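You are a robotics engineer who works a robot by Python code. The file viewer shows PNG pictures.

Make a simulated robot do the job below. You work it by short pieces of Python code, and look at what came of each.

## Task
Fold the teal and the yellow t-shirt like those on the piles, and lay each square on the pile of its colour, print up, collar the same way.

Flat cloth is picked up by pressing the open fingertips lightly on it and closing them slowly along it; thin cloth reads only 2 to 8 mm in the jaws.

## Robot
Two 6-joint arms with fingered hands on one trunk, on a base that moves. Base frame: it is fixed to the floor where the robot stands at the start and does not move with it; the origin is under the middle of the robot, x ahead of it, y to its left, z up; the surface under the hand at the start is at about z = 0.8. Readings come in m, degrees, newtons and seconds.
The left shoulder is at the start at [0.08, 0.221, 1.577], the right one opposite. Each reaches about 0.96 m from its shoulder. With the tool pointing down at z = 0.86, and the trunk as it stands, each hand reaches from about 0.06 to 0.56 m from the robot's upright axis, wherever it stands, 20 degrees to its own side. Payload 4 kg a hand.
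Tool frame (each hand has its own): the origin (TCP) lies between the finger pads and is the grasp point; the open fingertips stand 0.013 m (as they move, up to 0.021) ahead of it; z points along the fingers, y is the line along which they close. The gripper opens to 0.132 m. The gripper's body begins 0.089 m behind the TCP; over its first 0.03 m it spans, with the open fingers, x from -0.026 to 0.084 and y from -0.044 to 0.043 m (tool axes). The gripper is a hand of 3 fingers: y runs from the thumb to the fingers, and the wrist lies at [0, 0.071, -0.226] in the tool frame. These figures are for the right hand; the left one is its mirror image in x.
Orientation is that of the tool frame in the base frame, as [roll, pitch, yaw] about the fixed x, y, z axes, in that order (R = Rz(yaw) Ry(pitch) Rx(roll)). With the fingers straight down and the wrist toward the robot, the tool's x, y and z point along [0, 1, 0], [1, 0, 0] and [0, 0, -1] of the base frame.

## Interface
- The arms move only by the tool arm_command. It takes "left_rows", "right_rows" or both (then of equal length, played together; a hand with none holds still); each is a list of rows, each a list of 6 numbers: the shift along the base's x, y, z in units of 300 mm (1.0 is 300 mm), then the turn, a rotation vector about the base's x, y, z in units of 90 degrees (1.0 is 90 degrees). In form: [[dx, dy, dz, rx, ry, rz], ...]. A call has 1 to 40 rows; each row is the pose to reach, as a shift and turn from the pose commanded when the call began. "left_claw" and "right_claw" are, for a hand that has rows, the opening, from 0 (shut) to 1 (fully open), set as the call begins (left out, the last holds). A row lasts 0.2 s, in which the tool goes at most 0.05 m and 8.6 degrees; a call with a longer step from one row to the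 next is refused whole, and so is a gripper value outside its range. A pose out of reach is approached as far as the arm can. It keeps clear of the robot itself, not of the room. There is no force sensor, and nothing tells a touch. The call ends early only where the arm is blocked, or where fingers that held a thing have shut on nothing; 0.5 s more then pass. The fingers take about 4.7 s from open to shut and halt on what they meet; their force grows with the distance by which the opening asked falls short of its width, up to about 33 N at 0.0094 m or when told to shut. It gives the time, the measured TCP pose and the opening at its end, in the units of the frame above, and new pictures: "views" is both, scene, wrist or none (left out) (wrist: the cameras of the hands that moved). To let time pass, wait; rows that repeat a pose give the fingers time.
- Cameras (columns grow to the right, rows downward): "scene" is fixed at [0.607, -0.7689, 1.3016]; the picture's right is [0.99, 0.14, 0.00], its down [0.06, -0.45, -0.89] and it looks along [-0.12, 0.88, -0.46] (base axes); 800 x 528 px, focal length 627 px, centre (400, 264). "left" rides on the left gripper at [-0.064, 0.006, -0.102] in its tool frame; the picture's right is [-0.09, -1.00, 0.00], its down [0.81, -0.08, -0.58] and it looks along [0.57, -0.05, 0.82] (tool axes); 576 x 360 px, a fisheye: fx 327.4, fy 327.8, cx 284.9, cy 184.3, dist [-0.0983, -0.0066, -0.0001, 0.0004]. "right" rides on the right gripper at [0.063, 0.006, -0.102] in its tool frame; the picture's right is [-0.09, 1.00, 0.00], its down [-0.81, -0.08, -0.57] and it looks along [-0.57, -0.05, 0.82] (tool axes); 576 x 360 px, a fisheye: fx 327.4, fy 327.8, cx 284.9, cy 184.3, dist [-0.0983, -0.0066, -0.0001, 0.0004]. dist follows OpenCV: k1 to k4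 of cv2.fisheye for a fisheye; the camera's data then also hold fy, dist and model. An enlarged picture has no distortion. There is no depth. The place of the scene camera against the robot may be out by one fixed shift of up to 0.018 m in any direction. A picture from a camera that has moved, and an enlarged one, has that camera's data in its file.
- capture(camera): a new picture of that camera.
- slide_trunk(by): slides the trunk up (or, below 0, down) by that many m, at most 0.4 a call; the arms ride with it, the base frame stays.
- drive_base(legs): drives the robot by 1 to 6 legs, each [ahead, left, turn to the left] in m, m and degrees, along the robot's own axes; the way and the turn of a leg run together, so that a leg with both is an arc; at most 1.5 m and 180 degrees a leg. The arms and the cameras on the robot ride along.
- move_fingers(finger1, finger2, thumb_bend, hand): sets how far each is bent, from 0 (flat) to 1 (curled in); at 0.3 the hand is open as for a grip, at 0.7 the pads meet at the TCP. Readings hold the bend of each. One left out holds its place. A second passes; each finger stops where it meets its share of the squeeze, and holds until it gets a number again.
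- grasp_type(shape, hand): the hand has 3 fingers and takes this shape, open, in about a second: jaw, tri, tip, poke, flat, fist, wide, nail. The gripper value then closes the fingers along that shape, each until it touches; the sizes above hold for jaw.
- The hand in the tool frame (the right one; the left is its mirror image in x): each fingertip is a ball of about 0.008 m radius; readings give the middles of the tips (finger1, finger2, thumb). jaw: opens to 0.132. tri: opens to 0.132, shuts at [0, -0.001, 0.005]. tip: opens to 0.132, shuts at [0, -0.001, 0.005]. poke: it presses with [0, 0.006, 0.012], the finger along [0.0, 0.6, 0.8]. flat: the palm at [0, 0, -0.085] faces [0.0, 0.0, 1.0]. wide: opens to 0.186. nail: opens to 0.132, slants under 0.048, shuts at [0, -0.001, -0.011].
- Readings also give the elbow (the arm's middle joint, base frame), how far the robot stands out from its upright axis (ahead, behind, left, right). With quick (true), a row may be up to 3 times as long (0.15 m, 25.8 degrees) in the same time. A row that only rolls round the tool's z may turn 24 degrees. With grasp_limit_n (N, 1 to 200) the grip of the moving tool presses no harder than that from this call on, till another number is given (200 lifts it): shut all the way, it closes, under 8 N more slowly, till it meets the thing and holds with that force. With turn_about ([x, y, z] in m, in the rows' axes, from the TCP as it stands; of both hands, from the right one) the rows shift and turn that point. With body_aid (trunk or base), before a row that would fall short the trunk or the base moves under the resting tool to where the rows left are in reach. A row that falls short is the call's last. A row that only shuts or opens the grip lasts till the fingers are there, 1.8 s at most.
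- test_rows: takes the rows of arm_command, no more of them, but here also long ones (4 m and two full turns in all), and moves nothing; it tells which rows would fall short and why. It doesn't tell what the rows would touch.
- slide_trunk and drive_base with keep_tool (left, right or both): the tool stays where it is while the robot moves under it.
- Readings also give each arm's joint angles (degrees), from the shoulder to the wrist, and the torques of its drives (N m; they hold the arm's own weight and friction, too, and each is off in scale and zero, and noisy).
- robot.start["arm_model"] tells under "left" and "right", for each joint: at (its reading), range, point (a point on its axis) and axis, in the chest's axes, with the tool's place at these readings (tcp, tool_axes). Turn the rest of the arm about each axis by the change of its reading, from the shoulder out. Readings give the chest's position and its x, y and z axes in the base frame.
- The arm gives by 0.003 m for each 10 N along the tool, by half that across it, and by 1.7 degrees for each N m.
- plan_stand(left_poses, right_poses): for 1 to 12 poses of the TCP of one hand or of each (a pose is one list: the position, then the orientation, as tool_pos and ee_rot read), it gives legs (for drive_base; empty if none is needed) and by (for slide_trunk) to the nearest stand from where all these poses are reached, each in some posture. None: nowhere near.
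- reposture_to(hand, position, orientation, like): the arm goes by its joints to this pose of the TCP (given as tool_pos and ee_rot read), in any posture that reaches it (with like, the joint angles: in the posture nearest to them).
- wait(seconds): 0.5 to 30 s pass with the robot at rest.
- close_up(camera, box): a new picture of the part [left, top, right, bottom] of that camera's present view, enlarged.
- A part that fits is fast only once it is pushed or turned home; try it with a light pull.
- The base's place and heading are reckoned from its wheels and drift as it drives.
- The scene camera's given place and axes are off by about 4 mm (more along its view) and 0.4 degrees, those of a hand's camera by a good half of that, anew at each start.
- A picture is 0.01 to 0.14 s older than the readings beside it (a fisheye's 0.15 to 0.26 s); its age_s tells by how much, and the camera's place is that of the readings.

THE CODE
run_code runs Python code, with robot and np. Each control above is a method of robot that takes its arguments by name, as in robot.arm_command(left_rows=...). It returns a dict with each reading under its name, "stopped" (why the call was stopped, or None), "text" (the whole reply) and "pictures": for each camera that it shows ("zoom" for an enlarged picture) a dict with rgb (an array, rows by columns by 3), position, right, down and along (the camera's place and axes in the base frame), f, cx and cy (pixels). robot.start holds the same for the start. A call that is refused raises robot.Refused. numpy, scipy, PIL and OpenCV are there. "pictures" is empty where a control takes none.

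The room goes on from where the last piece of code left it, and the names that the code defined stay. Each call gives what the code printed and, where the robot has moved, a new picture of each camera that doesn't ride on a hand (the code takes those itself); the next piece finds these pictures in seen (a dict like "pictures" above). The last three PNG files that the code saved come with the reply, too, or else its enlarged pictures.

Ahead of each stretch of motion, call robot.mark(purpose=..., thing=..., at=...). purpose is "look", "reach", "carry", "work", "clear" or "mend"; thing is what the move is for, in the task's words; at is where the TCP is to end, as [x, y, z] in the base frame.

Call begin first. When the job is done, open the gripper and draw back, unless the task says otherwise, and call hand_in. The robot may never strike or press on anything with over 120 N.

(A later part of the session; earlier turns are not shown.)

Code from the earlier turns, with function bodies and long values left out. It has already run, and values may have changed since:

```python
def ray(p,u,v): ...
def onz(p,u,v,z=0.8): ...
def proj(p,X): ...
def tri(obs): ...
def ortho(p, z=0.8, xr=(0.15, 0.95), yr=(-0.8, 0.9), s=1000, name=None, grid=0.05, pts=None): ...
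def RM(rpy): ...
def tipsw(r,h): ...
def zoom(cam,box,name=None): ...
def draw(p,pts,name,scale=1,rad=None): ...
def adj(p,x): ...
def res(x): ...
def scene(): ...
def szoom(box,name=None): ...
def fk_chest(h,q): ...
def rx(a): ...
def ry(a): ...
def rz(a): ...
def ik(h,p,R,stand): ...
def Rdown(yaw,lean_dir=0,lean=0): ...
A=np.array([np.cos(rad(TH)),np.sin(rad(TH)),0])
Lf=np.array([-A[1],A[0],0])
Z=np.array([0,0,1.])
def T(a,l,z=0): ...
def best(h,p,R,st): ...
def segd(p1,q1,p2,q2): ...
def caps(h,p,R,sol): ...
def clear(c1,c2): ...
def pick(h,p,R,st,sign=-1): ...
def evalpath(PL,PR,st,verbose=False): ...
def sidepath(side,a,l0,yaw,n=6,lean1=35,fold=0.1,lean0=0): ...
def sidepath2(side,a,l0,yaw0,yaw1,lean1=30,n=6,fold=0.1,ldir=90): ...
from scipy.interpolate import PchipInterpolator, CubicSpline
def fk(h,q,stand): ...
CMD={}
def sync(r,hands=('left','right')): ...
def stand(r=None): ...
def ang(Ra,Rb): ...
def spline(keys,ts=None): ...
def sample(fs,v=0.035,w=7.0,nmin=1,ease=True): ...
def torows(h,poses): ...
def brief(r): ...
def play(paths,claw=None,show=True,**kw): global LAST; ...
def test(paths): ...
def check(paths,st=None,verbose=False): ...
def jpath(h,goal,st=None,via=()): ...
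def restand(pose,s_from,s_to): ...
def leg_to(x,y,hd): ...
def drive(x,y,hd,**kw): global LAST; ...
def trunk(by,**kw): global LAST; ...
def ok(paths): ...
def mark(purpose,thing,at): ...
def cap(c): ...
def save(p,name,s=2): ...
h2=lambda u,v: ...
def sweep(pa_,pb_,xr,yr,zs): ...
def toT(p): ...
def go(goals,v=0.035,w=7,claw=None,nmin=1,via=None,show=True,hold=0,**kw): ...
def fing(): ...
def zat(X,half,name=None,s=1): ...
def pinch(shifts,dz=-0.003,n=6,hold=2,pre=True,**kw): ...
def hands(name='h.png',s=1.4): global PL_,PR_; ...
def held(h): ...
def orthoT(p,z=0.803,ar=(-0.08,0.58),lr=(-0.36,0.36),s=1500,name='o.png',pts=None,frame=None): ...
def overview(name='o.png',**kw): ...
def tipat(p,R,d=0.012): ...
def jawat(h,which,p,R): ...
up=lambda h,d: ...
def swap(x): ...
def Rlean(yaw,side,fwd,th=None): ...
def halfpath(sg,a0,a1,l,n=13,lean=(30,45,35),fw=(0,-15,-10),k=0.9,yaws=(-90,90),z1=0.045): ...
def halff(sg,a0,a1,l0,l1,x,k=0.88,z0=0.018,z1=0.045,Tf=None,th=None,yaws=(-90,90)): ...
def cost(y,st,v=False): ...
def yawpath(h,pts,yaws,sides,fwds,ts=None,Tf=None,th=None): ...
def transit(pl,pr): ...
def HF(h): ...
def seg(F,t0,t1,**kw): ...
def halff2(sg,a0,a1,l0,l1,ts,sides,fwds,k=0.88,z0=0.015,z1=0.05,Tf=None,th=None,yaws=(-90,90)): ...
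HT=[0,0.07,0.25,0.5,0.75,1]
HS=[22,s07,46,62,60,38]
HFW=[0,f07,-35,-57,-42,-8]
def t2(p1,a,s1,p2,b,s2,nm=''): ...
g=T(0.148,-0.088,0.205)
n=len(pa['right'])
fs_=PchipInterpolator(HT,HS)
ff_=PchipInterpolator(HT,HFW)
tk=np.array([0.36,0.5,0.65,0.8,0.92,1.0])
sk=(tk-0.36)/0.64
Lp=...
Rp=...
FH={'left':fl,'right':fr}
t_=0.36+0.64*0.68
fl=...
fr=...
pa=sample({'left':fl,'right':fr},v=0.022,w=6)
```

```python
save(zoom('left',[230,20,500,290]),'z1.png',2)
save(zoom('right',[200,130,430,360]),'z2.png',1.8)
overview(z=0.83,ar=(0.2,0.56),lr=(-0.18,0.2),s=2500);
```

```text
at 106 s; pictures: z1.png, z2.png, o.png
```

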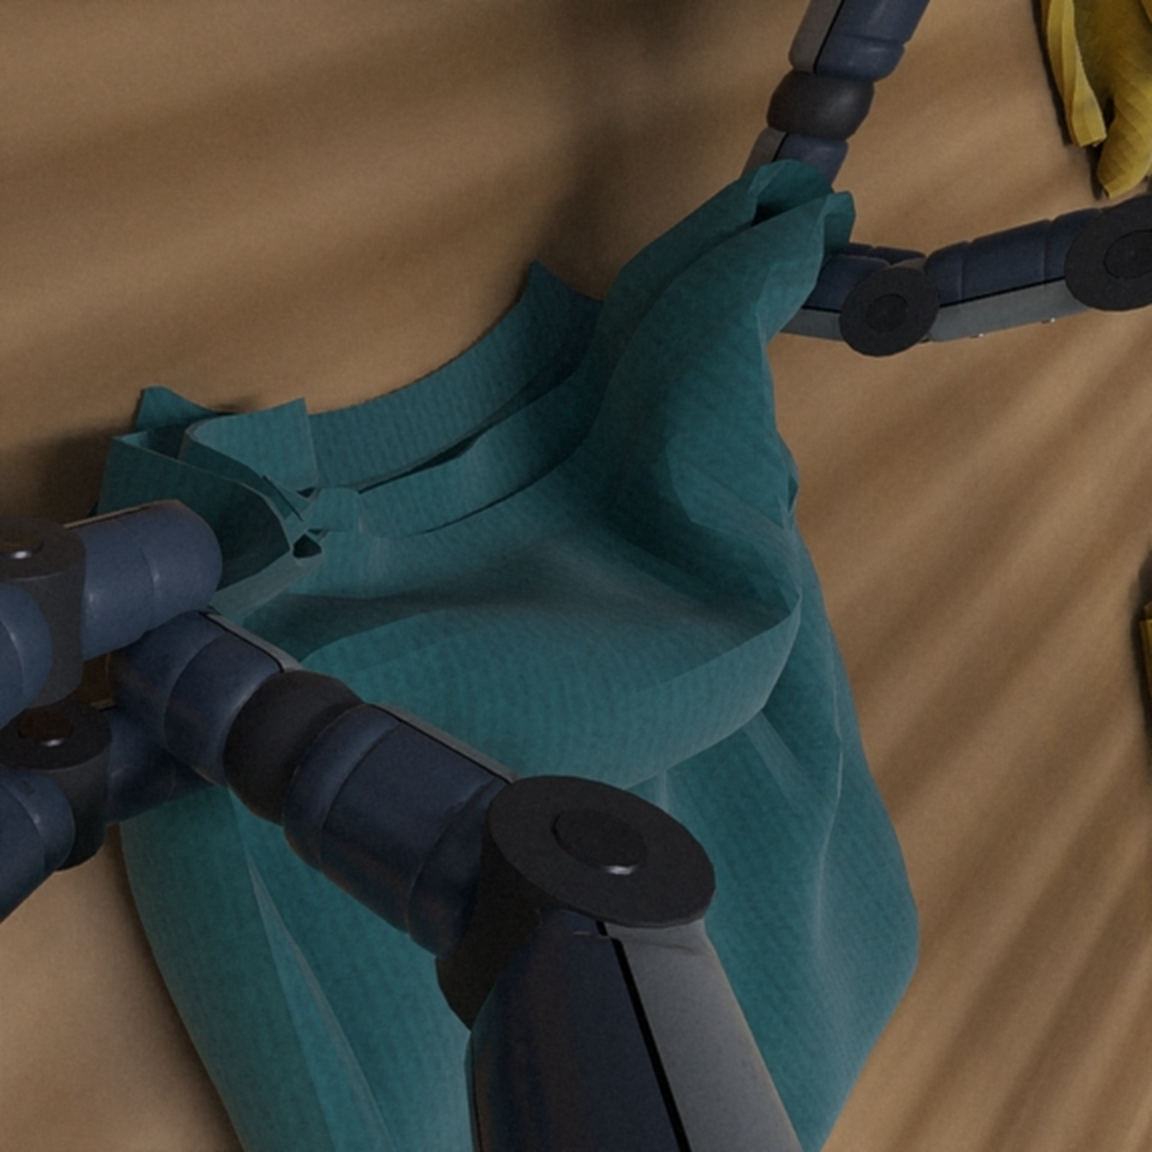

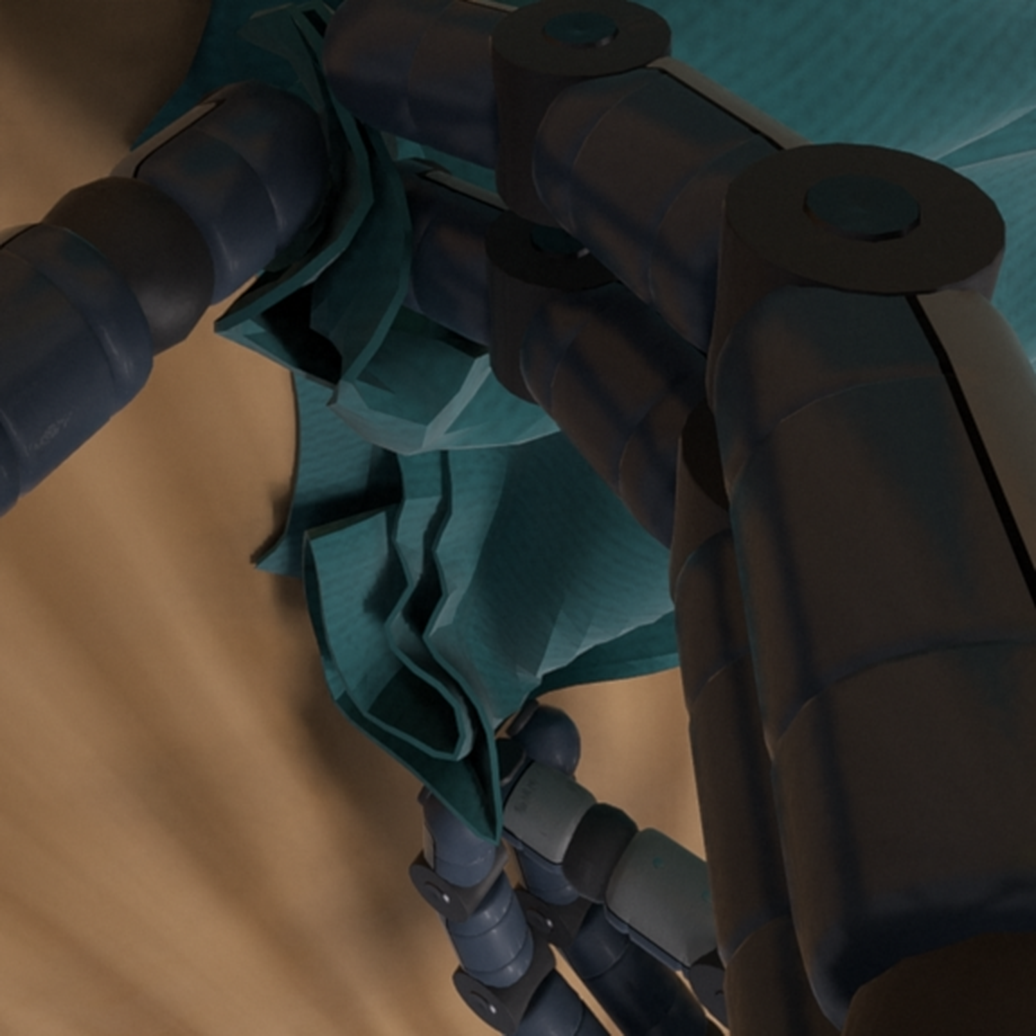

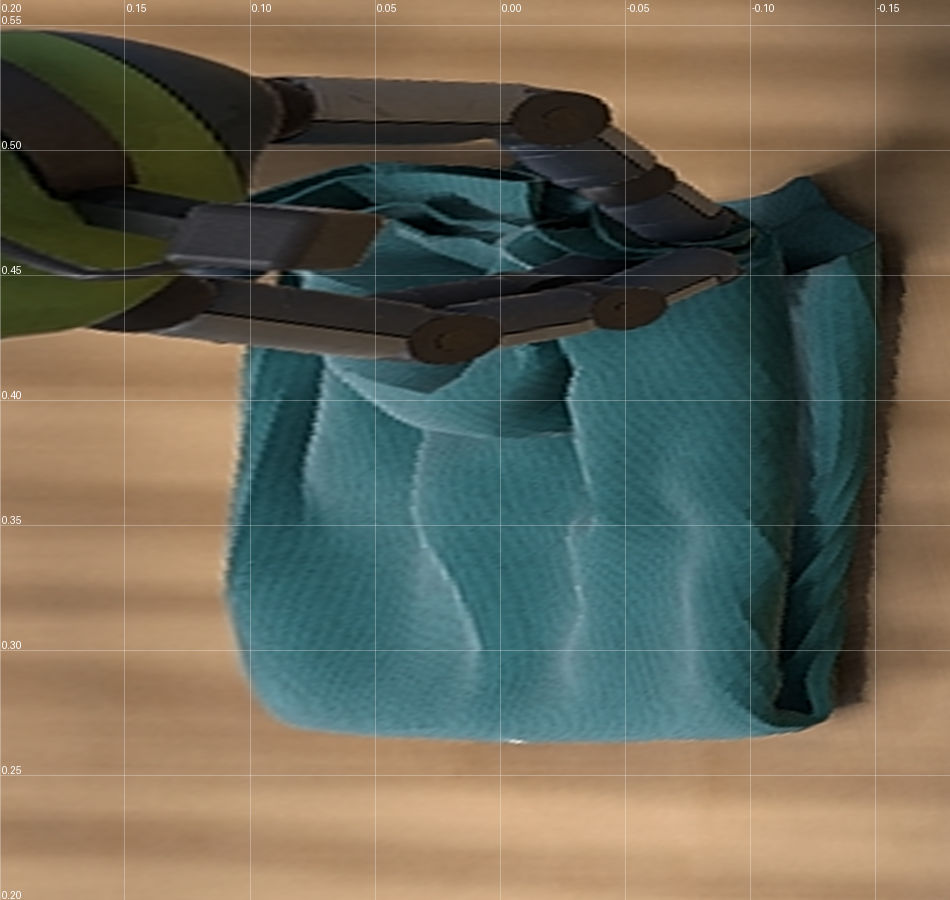

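```python
mark('clear','teal t-shirt',T(0.44,0.17,0.1))
pl,Rl=CMD['left']; pr,Rr=CMD['right']
dl=[(0,0,-0.005),(0,0.001,-0.008),(0,0.003,-0.008),(-0.001,0.008,-0.006),(-0.002,0.016,-0.002),(-0.004,0.03,0.006),(-0.008,0.05,0.02),(-0.014,0.075,0.038),(-0.02,0.10,0.055),(-0.025,0.115,0.065)]
dr=[(0.002,-0.002,-0.007),(0.005,-0.004,-0.012),(0.008,-0.005,-0.014),(0.011,-0.006,-0.014),(0.014,-0.008,-0.012),(0.016,-0.012,-0.004),(0.016,-0.018,0.012),(0.012,-0.022,0.035),(0.005,-0.024,0.058),(0,-0.024,0.07)]
pa={'left':[(pl+A*a+Lf*l+Z*z,Rl) for a,l,z in dl],'right':[(pr+A*a+Lf*l+Z*z,Rr) for a,l,z in dr]}
if not ok(pa):
    pa['left']=[(pl+A*(a-0.002*i)+Lf*l+Z*max(z,-0.002),Rl) for i,(a,l,z) in enumerate(dl)]; assert ok(pa)
play(pa,claw={'left':0.03,'right':0.05})
zat(T(0.37,-0.0,0.03),110,'za.png',1.8); hands()
orthoT(PR_,z=0.825,ar=(0.2,0.56),lr=(-0.18,0.2),s=2500);
```

```text
left hand would fall short: row 2, 3, 4 (row 2: the arm is stretched; short by 0.005 m and 0.0 degrees; another posture of the arm reaches the last pose; with body_aid the robot looks for a place from which the rows are in reach)
left fingertips at the last pose, as now bent (base frame): [[0.73, 0.42, 0.915], [0.709, 0.427, 0.906], [0.718, 0.426, 0.914]]
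right fingertips at the last pose, as now bent (base frame): [[0.688, 0.093, 0.912], [0.695, 0.115, 0.915], [0.707, 0.1, 0.91]]
t 108.7 stopped None base [0.0479, 0.3076, -7.9] chest z 1.4146
  left [0.6995, 0.4287, 0.9146] [-146.6, 33.8, 155.1] w 0.03 err mm [-0.9, 0.4, 2.6] 0.5 q [19.3, 29.0, 0.0, 56.6, 72.5, -114.9, 43.2]
  right [0.698, 0.1015, 0.9177] [163.5, 7.8, -106.5] w 0.0502 err mm [-0.3, -0.7, 0.7] 0.3 q [-6.8, 34.1, 0.0, 67.0, 0.7, -76.2, -162.8]
at 109 s; pictures: scene, za.png, h.png, o.png
```

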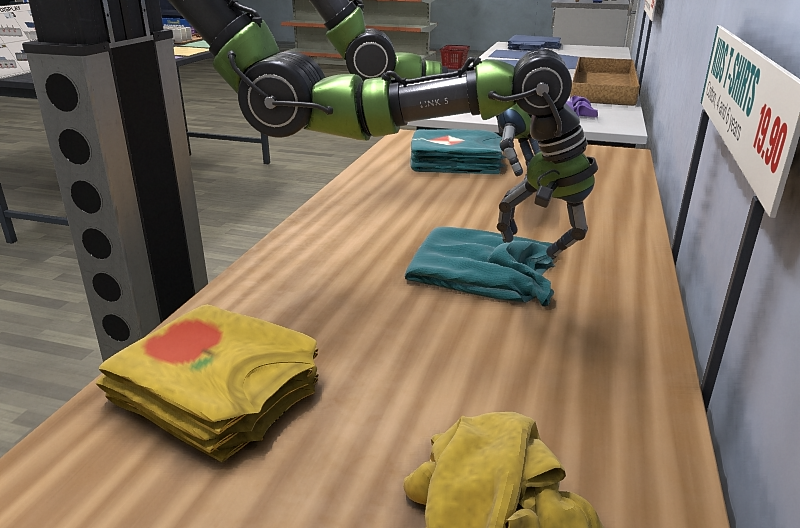

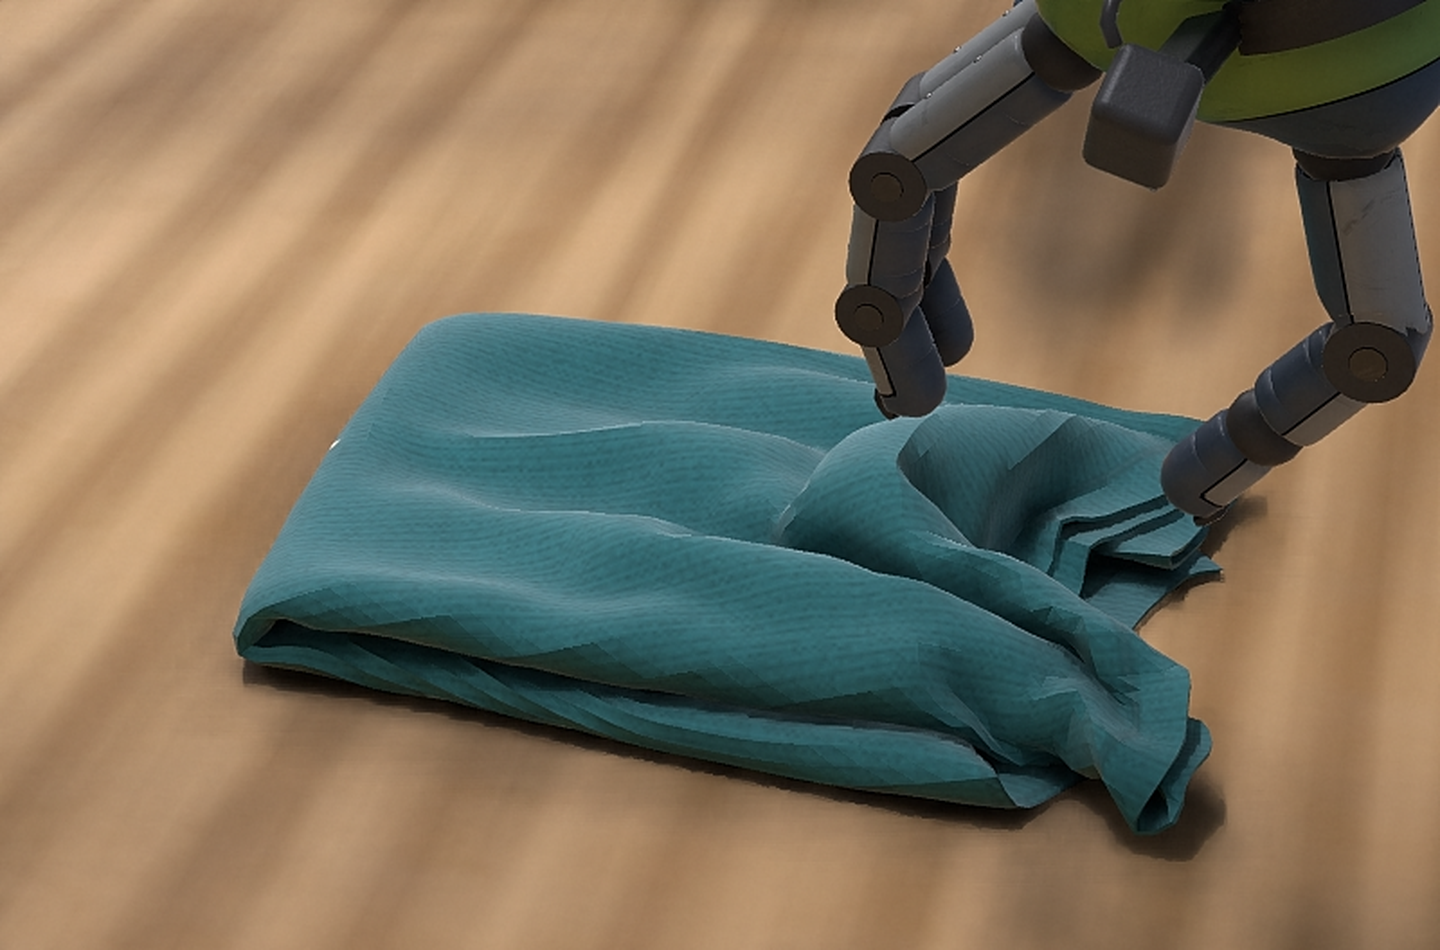

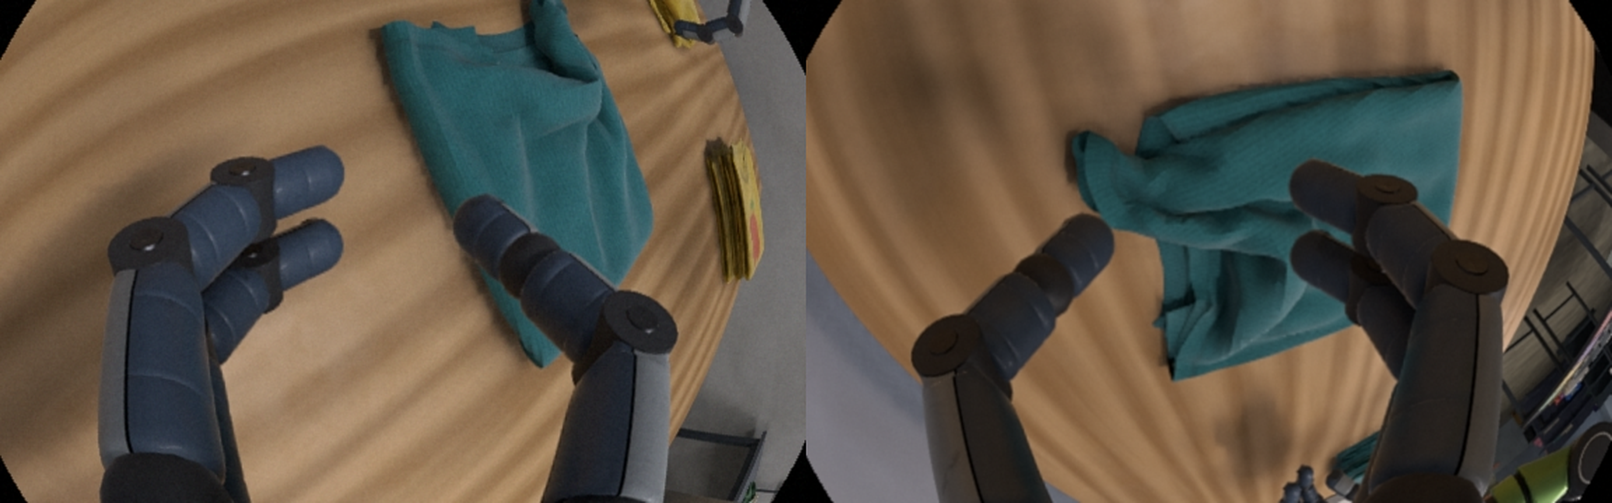

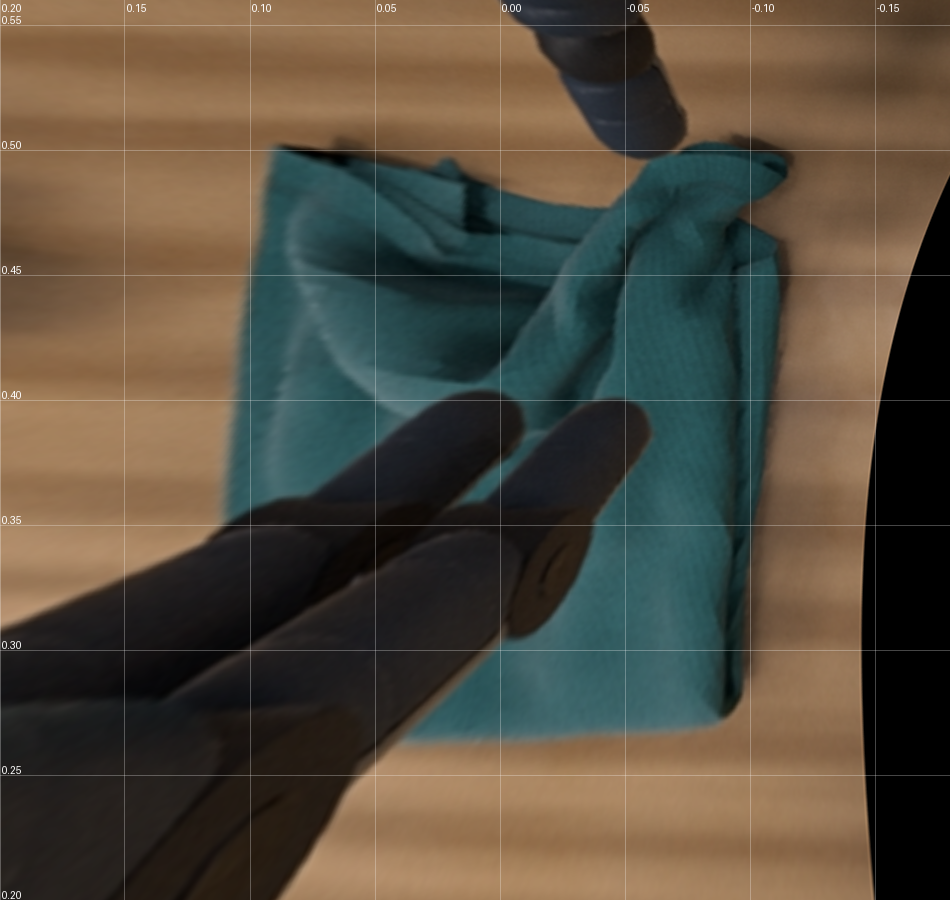

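```python
z1=zat(T(0.42,-0.0,0.03),60,'z1.png',1.5)
z2=zoom('left',[260,0,480,200]); save(z2,'z2.png',1.8)
z3=zoom('right',[180,60,400,280]); save(z3,'z3.png',1.8)
```

```text
at 109 s; pictures: z1.png, z2.png, z3.png
```

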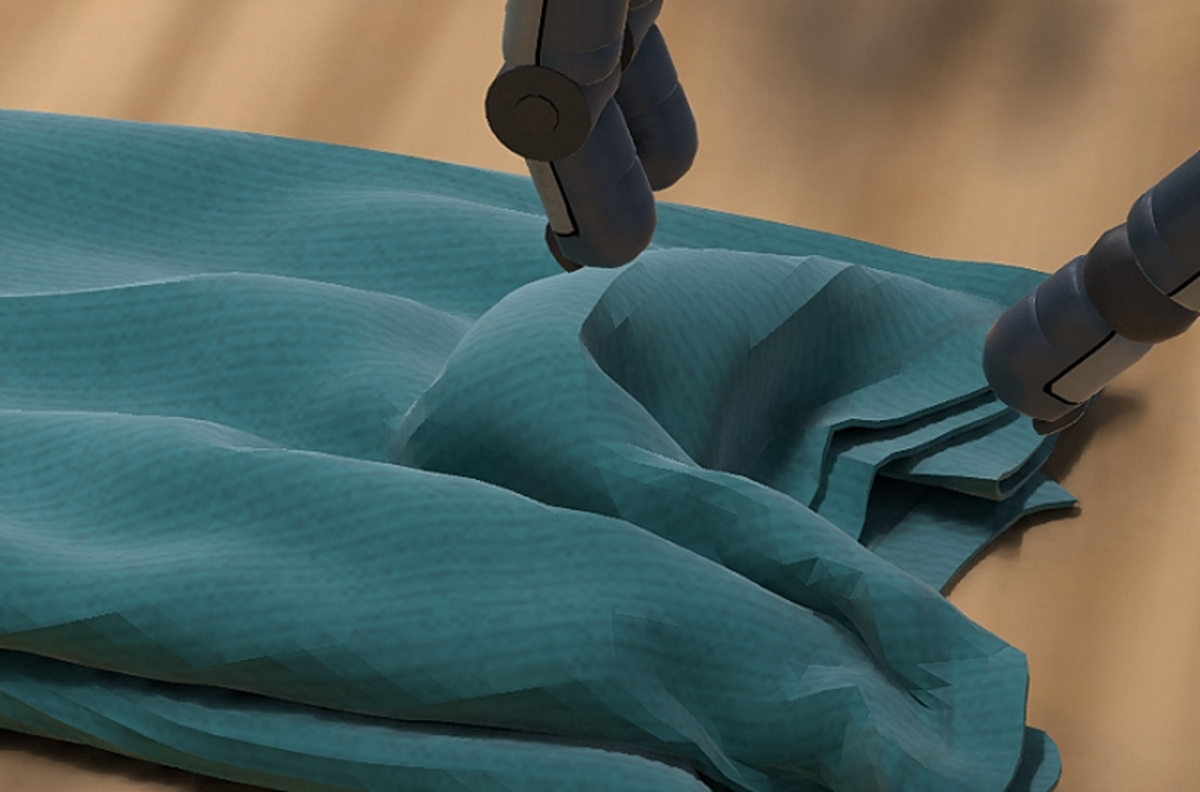

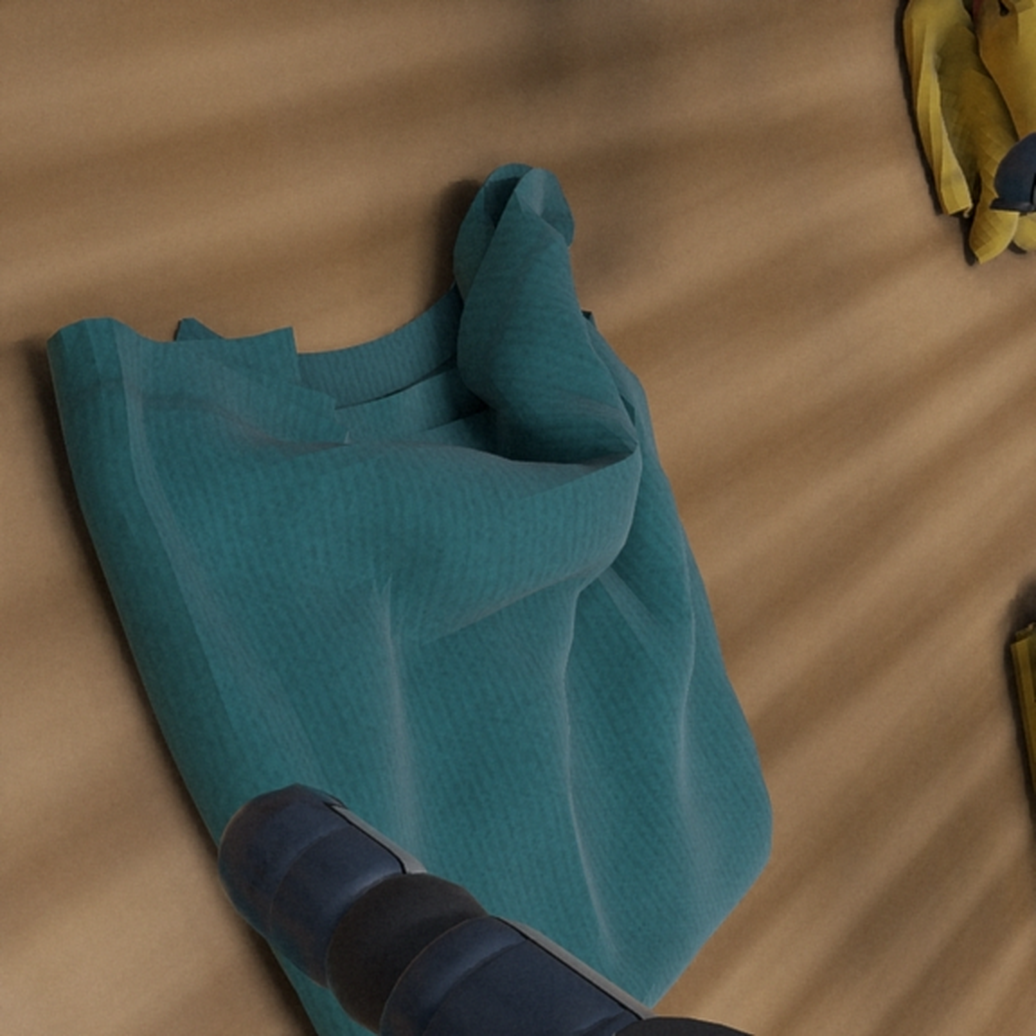

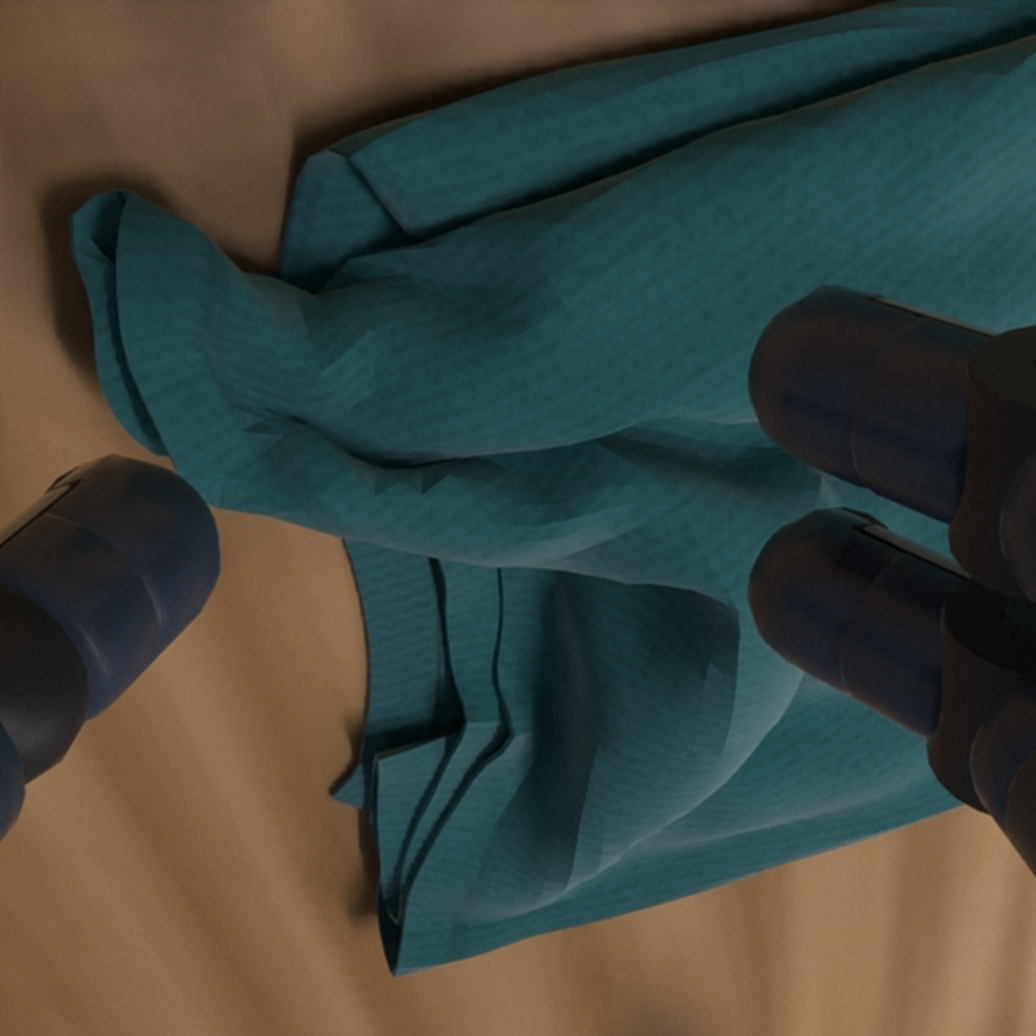

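```python
t2(z1,(581,335),1.5,z2,(637,450),1.8,'peak'); t2(z1,(581,335),1.5,z3,(738,610),1.8,'peak')
t2(z1,(398,455),1.5,z2,(600,572),1.8,'base back')
t2(z1,(830,428),1.5,z3,(510,737),1.8,'hem kink')
t2(z1,(1078,505),1.5,z3,(331,793),1.8,'neck L')
t2(z2,(50,340),1.8,z3,(395,974),1.8,'hem corner L')
t2(z2,(530,168),1.8,z3,(125,192),1.8,'hem corner R')
t2(z1,(852,266),1.5,z3,(590,800),1.8,'ridge2')
PL_=cap('left'); zz=zat(T(0.37,0,0.03),110)
t2(PL_,(541/1.4,366/1.4),1,zz,(425/1.8,335/1.8),1,'fold L corner')
print(toT(onz(zz,236/1.8,640/1.8,0.815)),toT(onz(PR_,1459/1.4-576,75/1.4,0.815)))
```

```text
peak [ 0.4179 -0.0295  0.0558] [0.0005 0.0005]
peak [ 0.417  -0.0198  0.0515] [0.0006 0.0006]
base back [ 0.3896 -0.0349  0.0319] [0.0005 0.0005]
hem kink [0.457  0.0412 0.01  ] [0.0002 0.0002]
neck L [ 0.501   0.0587 -0.0076] [0. 0.]
hem corner L [0.5016 0.1017 0.0183] [0.0005 0.0005]
hem corner R [ 0.4967 -0.1057  0.0097] [0.0069 0.0069]
ridge2 [0.4554 0.0036 0.0603] [0.0043 0.0043]
fold L corner [0.2634 0.1025 0.015 ] [0.0003 0.0003]
[ 0.2625 -0.0979  0.015 ] [ 0.2624 -0.0863  0.015 ]
at 109 s; pictures: 219_zoom.png
```

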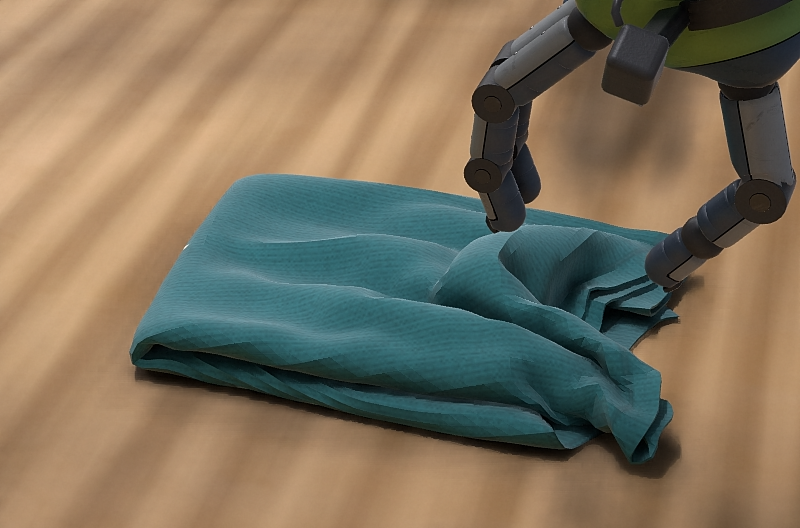

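```python
Rs=Rlean(178,0,-14)
mark('work','smooth the teal t-shirt',T(0.47,-0.018,0.035))
k=[CMD['right'],jawat('right','f',T(0.405,-0.04,0.09),Rlean(176,-3,-6)),jawat('right','f',T(0.405,-0.02,0.066),Rs)]
pa=sample({'right':spline(k,[0,0.65,1])},v=0.025,w=6)
k2=[k[-1]]+[jawat('right','f',T(a,-0.018,z),Rs) for a,z in ((0.413,0.046),(0.428,0.032),(0.446,0.025))]
pa['right']+=sample({'right':spline(k2)},v=0.012)['right']
n=len(pa['right']); print(n,evalpath([CMD['left']]*n,pa['right'],stand())); assert ok(pa); play(pa)
zat(T(0.37,-0.0,0.03),110,'za.png',1.8); hands()
```

```text
14 (np.float64(-0.0), np.float64(0.142), np.float64(6.1))
t 112.0 stopped None base [0.0479, 0.3076, -7.9] chest z 1.4146
  left [0.6996, 0.4288, 0.9144] [-146.6, 33.8, 155.1] w 0.03 err mm [-0.8, 0.5, 2.4] 0.5 q [19.2, 29.1, 0.0, 56.4, 72.5, -114.9, 43.2]
  right [0.7238, 0.1963, 0.8391] [-166.5, 0.2, -100.5] w 0.0502 err mm [-1.1, -0.5, 1.1] 0.6 q [-22.8, 22.8, 0.0, 66.8, -30.5, -43.0, -140.7]
at 113 s; pictures: scene, za.png, h.png
```

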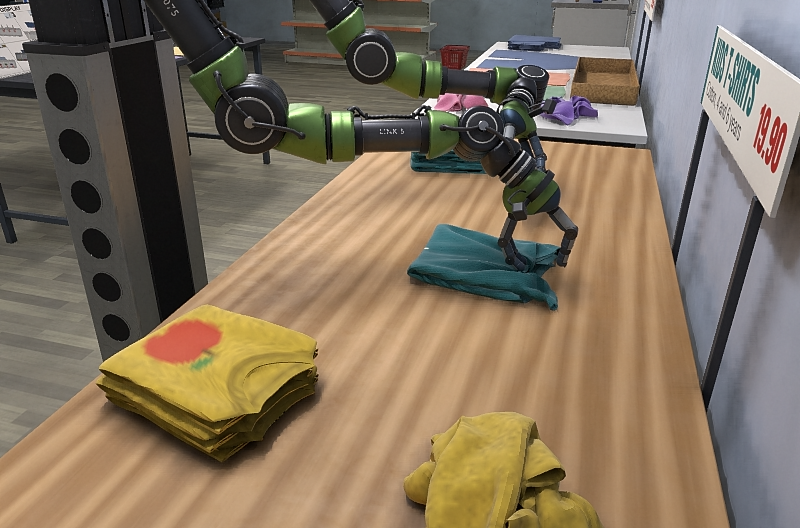

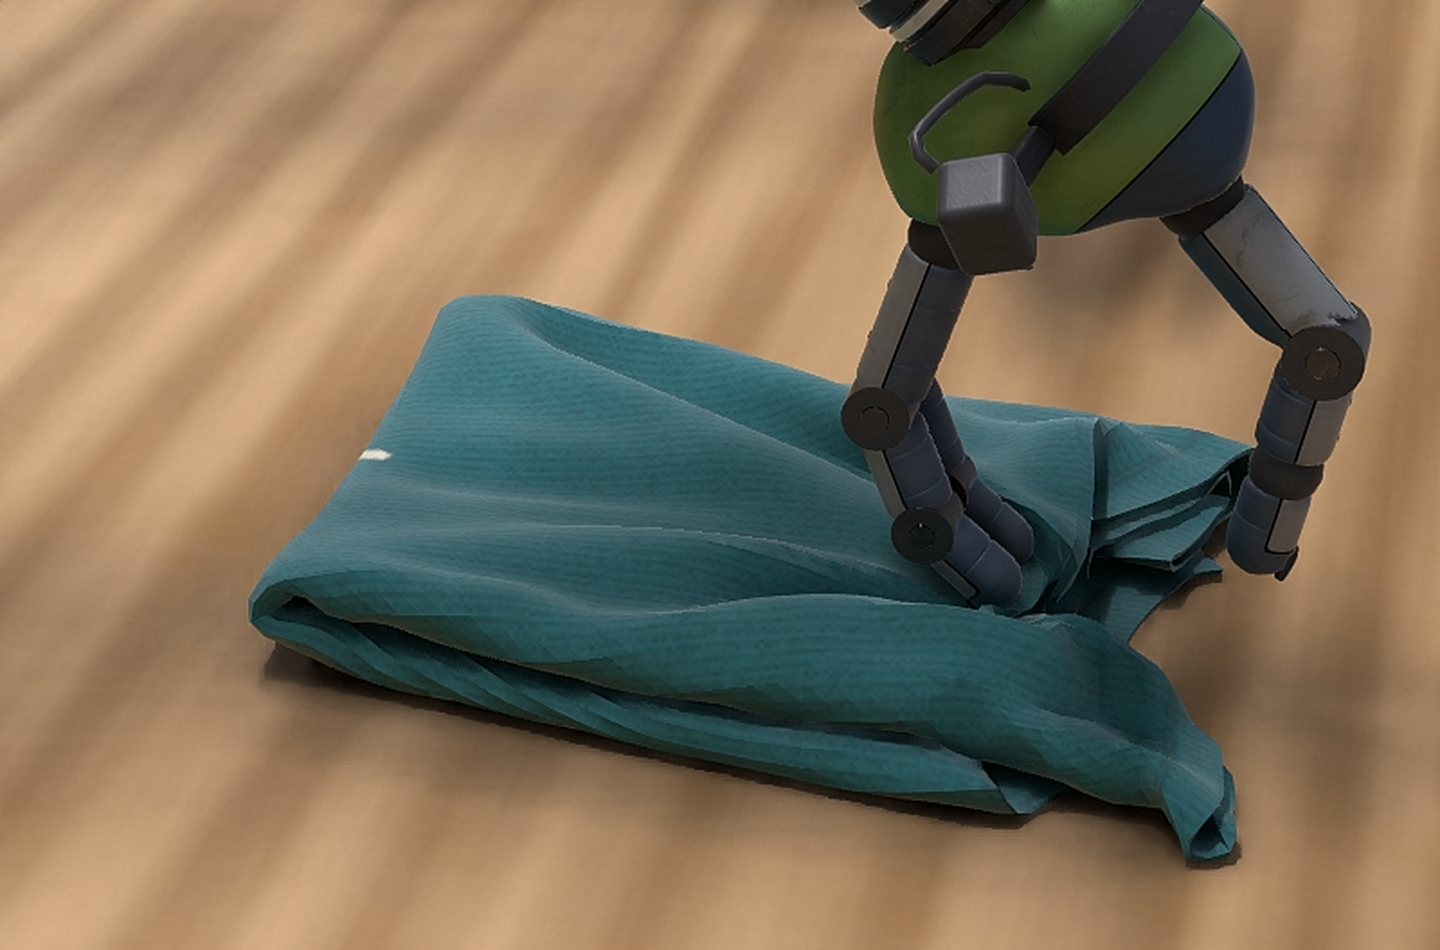

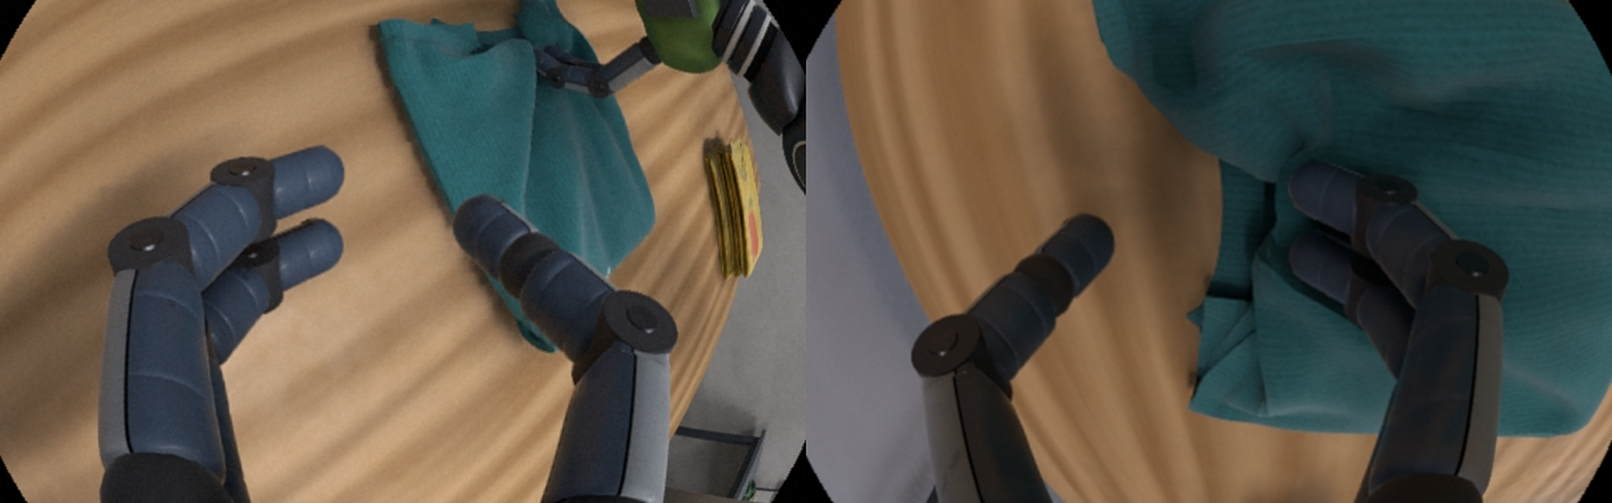

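```python
def show(h,poses,st):
    for p in poses:
        s=pick(h,*p,st); print('  ',toT(p[0]),None if s is None else (s[0].round().astype(int).tolist(),round(s[1])))
for cz in (1.415,1.47,1.52):
    st=(*stand()[:3],cz); print(cz)
    show('right',[(T(0.365-0.13*min(1,t*1.6),0,0.03),Rlean(87-180*t,0,0)) for t in np.linspace(0,1,7)],st)
    print(' pick'); show('left',[(T(0.335,0.085,0.02),Rlean(y,s,f)) for y,s,f in ((45,10,10),(60,14,8),(45,0,0))],st)
    print(' hang'); show('left',[(T(a,0.085,z),Rlean(y,s,f)) for a,z,y,s,f in ((0.32,0.1,35,25,-15),(0.27,0.22,15,35,-35),(0.25,0.30,0,35,-50),(0.40,0.27,0,35,-50),(0.17,0.10,-40,35,-40))],st)
```

```text
1.415
   [ 0.365 -0.     0.03 ] ([-31, 34, 51, -34, -107, -59], 8)
   [0.3303 0.     0.03  ] ([-30, 32, 53, -20, -121, -32], -6)
   [0.2957 0.     0.03  ] ([-28, 28, 61, 1, -129, 1], -14)
   [0.261 0.    0.03 ] ([-26, 20, 72, 23, -127, 37], -12)
   [0.235 0.    0.03 ] ([-24, 12, 84, 37, -115, 68], 0)
   [0.235 0.    0.03 ] ([-22, 7, 91, 41, -99, 92], 16)
   [0.235 0.    0.03 ] ([-23, 1, 97, 36, -80, 116], 35)
 pick
   [0.335 0.085 0.02 ] ([-5, 30, 51, 43, -116, 56], -1)
   [0.335 0.085 0.02 ] ([-2, 25, 59, 51, -109, 68], 6)
   [0.335 0.085 0.02 ] ([-9, 22, 68, 34, -112, 61], 3)
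 hang
   [0.32  0.085 0.1  ] ([0, 11, 92, 51, -119, 43], -4)
   [0.27  0.085 0.22 ] ([3, -1, 124, 51, -123, 25], -8)
   [0.25  0.085 0.3  ] ([0, -6, 142, 39, -121, 13], -6)
   [0.4   0.085 0.27 ] ([0, 12, 114, 36, -113, 6], 2)
   [0.17  0.085 0.1  ] ([-11, -28, 129, 7, -90, -29], 18)
1.47
   [ 0.365 -0.     0.03 ] ([-31, 39, 31, -32, -95, -52], 20)
   [0.3303 0.     0.03  ] ([-30, 37, 35, -18, -108, -27], 7)
   [0.2957 0.     0.03  ] ([-28, 31, 47, 1, -117, 1], -2)
   [0.261 0.    0.03 ] ([-26, 22, 61, 21, -117, 33], -2)
   [0.235 0.    0.03 ] ([-24, 13, 74, 35, -108, 62], 7)
   [0.235 0.    0.03 ] ([-22, 7, 81, 40, -91, 86], 24)
   [0.235 0.    0.03 ] ([-23, 1, 88, 37, -73, 111], 42)
 pick
   [0.335 0.085 0.02 ] ([-5, 37, 30, 40, -104, 46], 11)
   [0.335 0.085 0.02 ] ([-2, 29, 42, 48, -101, 58], 14)
   [0.335 0.085 0.02 ] ([-9, 25, 55, 32, -103, 55], 12)
 hang
   [0.32  0.085 0.1  ] ([0, 11, 83, 48, -113, 35], 2)
   [0.27  0.085 0.22 ] ([3, -5, 118, 47, -116, 17], -1)
   [0.25  0.085 0.3  ] ([0, -12, 137, 36, -112, 5], 3)
   [0.4   0.085 0.27 ] ([0, 8, 109, 34, -106, 1], 9)
   [0.17  0.085 0.1  ] ([-11, -28, 119, 7, -80, -30], 28)
1.52
   [ 0.365 -0.     0.03 ] None
   [0.3303 0.     0.03  ] None
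   [0.2957 0.     0.03  ] ([-28, 41, 18, 1, -99, 1], 16)
   [0.261 0.    0.03 ] ([-26, 25, 46, 19, -107, 29], 8)
   [0.235 0.    0.03 ] ([-24, 15, 62, 33, -100, 56], 15)
   [0.235 0.    0.03 ] ([-22, 9, 70, 40, -85, 80], 30)
   [0.235 0.    0.03 ] ([-23, 3, 78, 39, -66, 105], 49)
 pick
   [0.335 0.085 0.02 ] None
   [0.335 0.085 0.02 ] None
   [0.335 0.085 0.02 ] ([-9, 30, 37, 31, -93, 48], 22)
 hang
   [0.32  0.085 0.1  ] ([0, 12, 73, 45, -107, 29], 8)
   [0.27  0.085 0.22 ] ([3, -6, 111, 44, -110, 10], 5)
   [0.25  0.085 0.3  ] ([0, -15, 130, 34, -104, 0], 11)
   [0.4   0.085 0.27 ] ([0, 6, 103, 33, -99, -4], 16)
   [0.17  0.085 0.1  ] ([-11, -27, 110, 8, -73, -31], 37)
at 113 s; pictures: none, as the robot has not moved
```

```python
mark('reach','folded teal t-shirt',T(0.36,0.003,0.028))
trunk(0.07)
gp=T(0.36,0.003,0.065)
pl=toT(CMD['left'][0])
fr=yawpath('right',[CMD['right'][0],T(0.41,-0.005,0.095),gp],[178,130,88],[0,0,0],[-14,-6,0])
wl=(T(0.36,0.26,0.10),Rlean(50,14,0))
fl=yawpath('left',[CMD['left'][0],wl[0]],[63,50],[42,14],[-18,0])
pa=sample({'left':fl,'right':fr},v=0.03,w=7,nmin=13); print(len(pa['left']),check(pa)); assert ok(pa)
play(pa,claw={'right':0.132,'left':0.05}); fing()
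zat(T(0.37,-0.0,0.03),110,'za.png',1.8); hands()
orthoT(PR_,z=0.825,ar=(0.2,0.56),lr=(-0.18,0.2),s=2500);
```

```text
t 114.4 stopped None base [0.0479, 0.3076, -7.9] chest z 1.4846
  left [0.7004, 0.4288, 0.9837] [-146.6, 33.8, 155.1] w 0.03 err mm [0.0, 0.0, 0.0] 0.0 q [19.2, 29.2, 0.0, 56.1, 72.4, -114.8, 43.0]
  right [0.7247, 0.1964, 0.9085] [-166.4, 0.2, -100.5] w 0.0498 err mm [0.0, 0.0, 0.0] 0.0 q [-22.8, 22.9, 0.0, 66.6, -30.6, -42.8, -140.5]
15 (np.float64(-5.8), np.float64(0.112), np.float64(7.8))
left hand would fall short: row 3, 4, 5, 6, 7, 8, 9, 10, 11, 12, 13, 14, 15 (row 3: joint 5 at its end (1 is at the shoulder); short by 0.008 m and 2.0 degrees; the last pose is in reach with the trunk moved by 0.05 m; with body_aid the robot looks for a place from which the rows are in reach)
left fingertips at the last pose, as now bent (base frame): [[0.674, 0.494, 0.894], [0.658, 0.511, 0.89], [0.631, 0.472, 0.902]]
right fingertips at the last pose, as now bent (base frame): [[0.606, 0.269, 0.86], [0.63, 0.265, 0.861], [0.606, 0.201, 0.862]]
Traceback (most recent call last):
  File "code62", line 9, in <module>
    pa=sample({'left':fl,'right':fr},v=0.03,w=7,nmin=13); print(len(pa['left']),check(pa)); assert ok(pa)
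                                                                                                   ~~^^^^
AssertionError
at 114 s; pictures: scene
```

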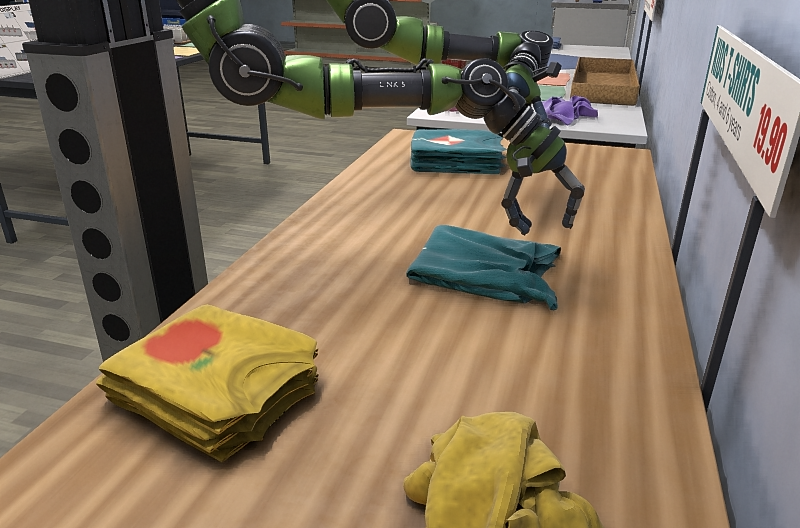

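```python
fl=yawpath('left',[CMD['left'][0],T(0.39,0.225,0.13),T(0.33,0.23,0.085)],[63,68,62],[42,28,14],[-18,-16,-6])
pa=sample({'left':fl,'right':fr},v=0.03,w=7,nmin=13); print(len(pa['left']),check(pa)); assert ok(pa)
play(pa,claw={'right':0.132,'left':0.05}); fing()
zat(T(0.37,-0.0,0.03),110,'za.png',1.8); hands()
orthoT(PR_,z=0.825,ar=(0.2,0.56),lr=(-0.18,0.2),s=2500);
```

```text
15 (np.float64(0.3), np.float64(0.096), np.float64(7.8))
t 118.5 stopped None base [0.0479, 0.3076, -7.9] chest z 1.4846
  left [0.6151, 0.464, 0.8858] [-170.4, 12.0, 144.5] w 0.0498 err mm [-0.6, 0.1, 0.8] 0.3 q [14.5, 16.8, 0.0, 72.4, 45.6, -113.7, 51.8]
  right [0.6121, 0.2351, 0.8657] [-179.6, 0.2, 169.8] w 0.1315 err mm [-0.5, 0.1, 0.7] 0.5 q [-30.9, 34.2, 0.0, 44.6, -33.6, -101.5, -56.6]
left 0.0498 [[-0.0125, 0.0329, 0.0054], [0.0122, 0.0331, 0.0057], [-0.0002, -0.0333, 0.0036]] [-2.58, 12.15, 2.08, 7.82, 0.59, -0.15, -0.29]
right 0.1315 [[0.0114, 0.074, 0.0042], [-0.0115, 0.0735, 0.0049], [0.0002, -0.0751, 0.0044]] [-0.2, 21.6, 1.43, 3.55, -0.59, -0.87, -0.02]
at 118 s; pictures: scene, za.png, h.png, o.png
```

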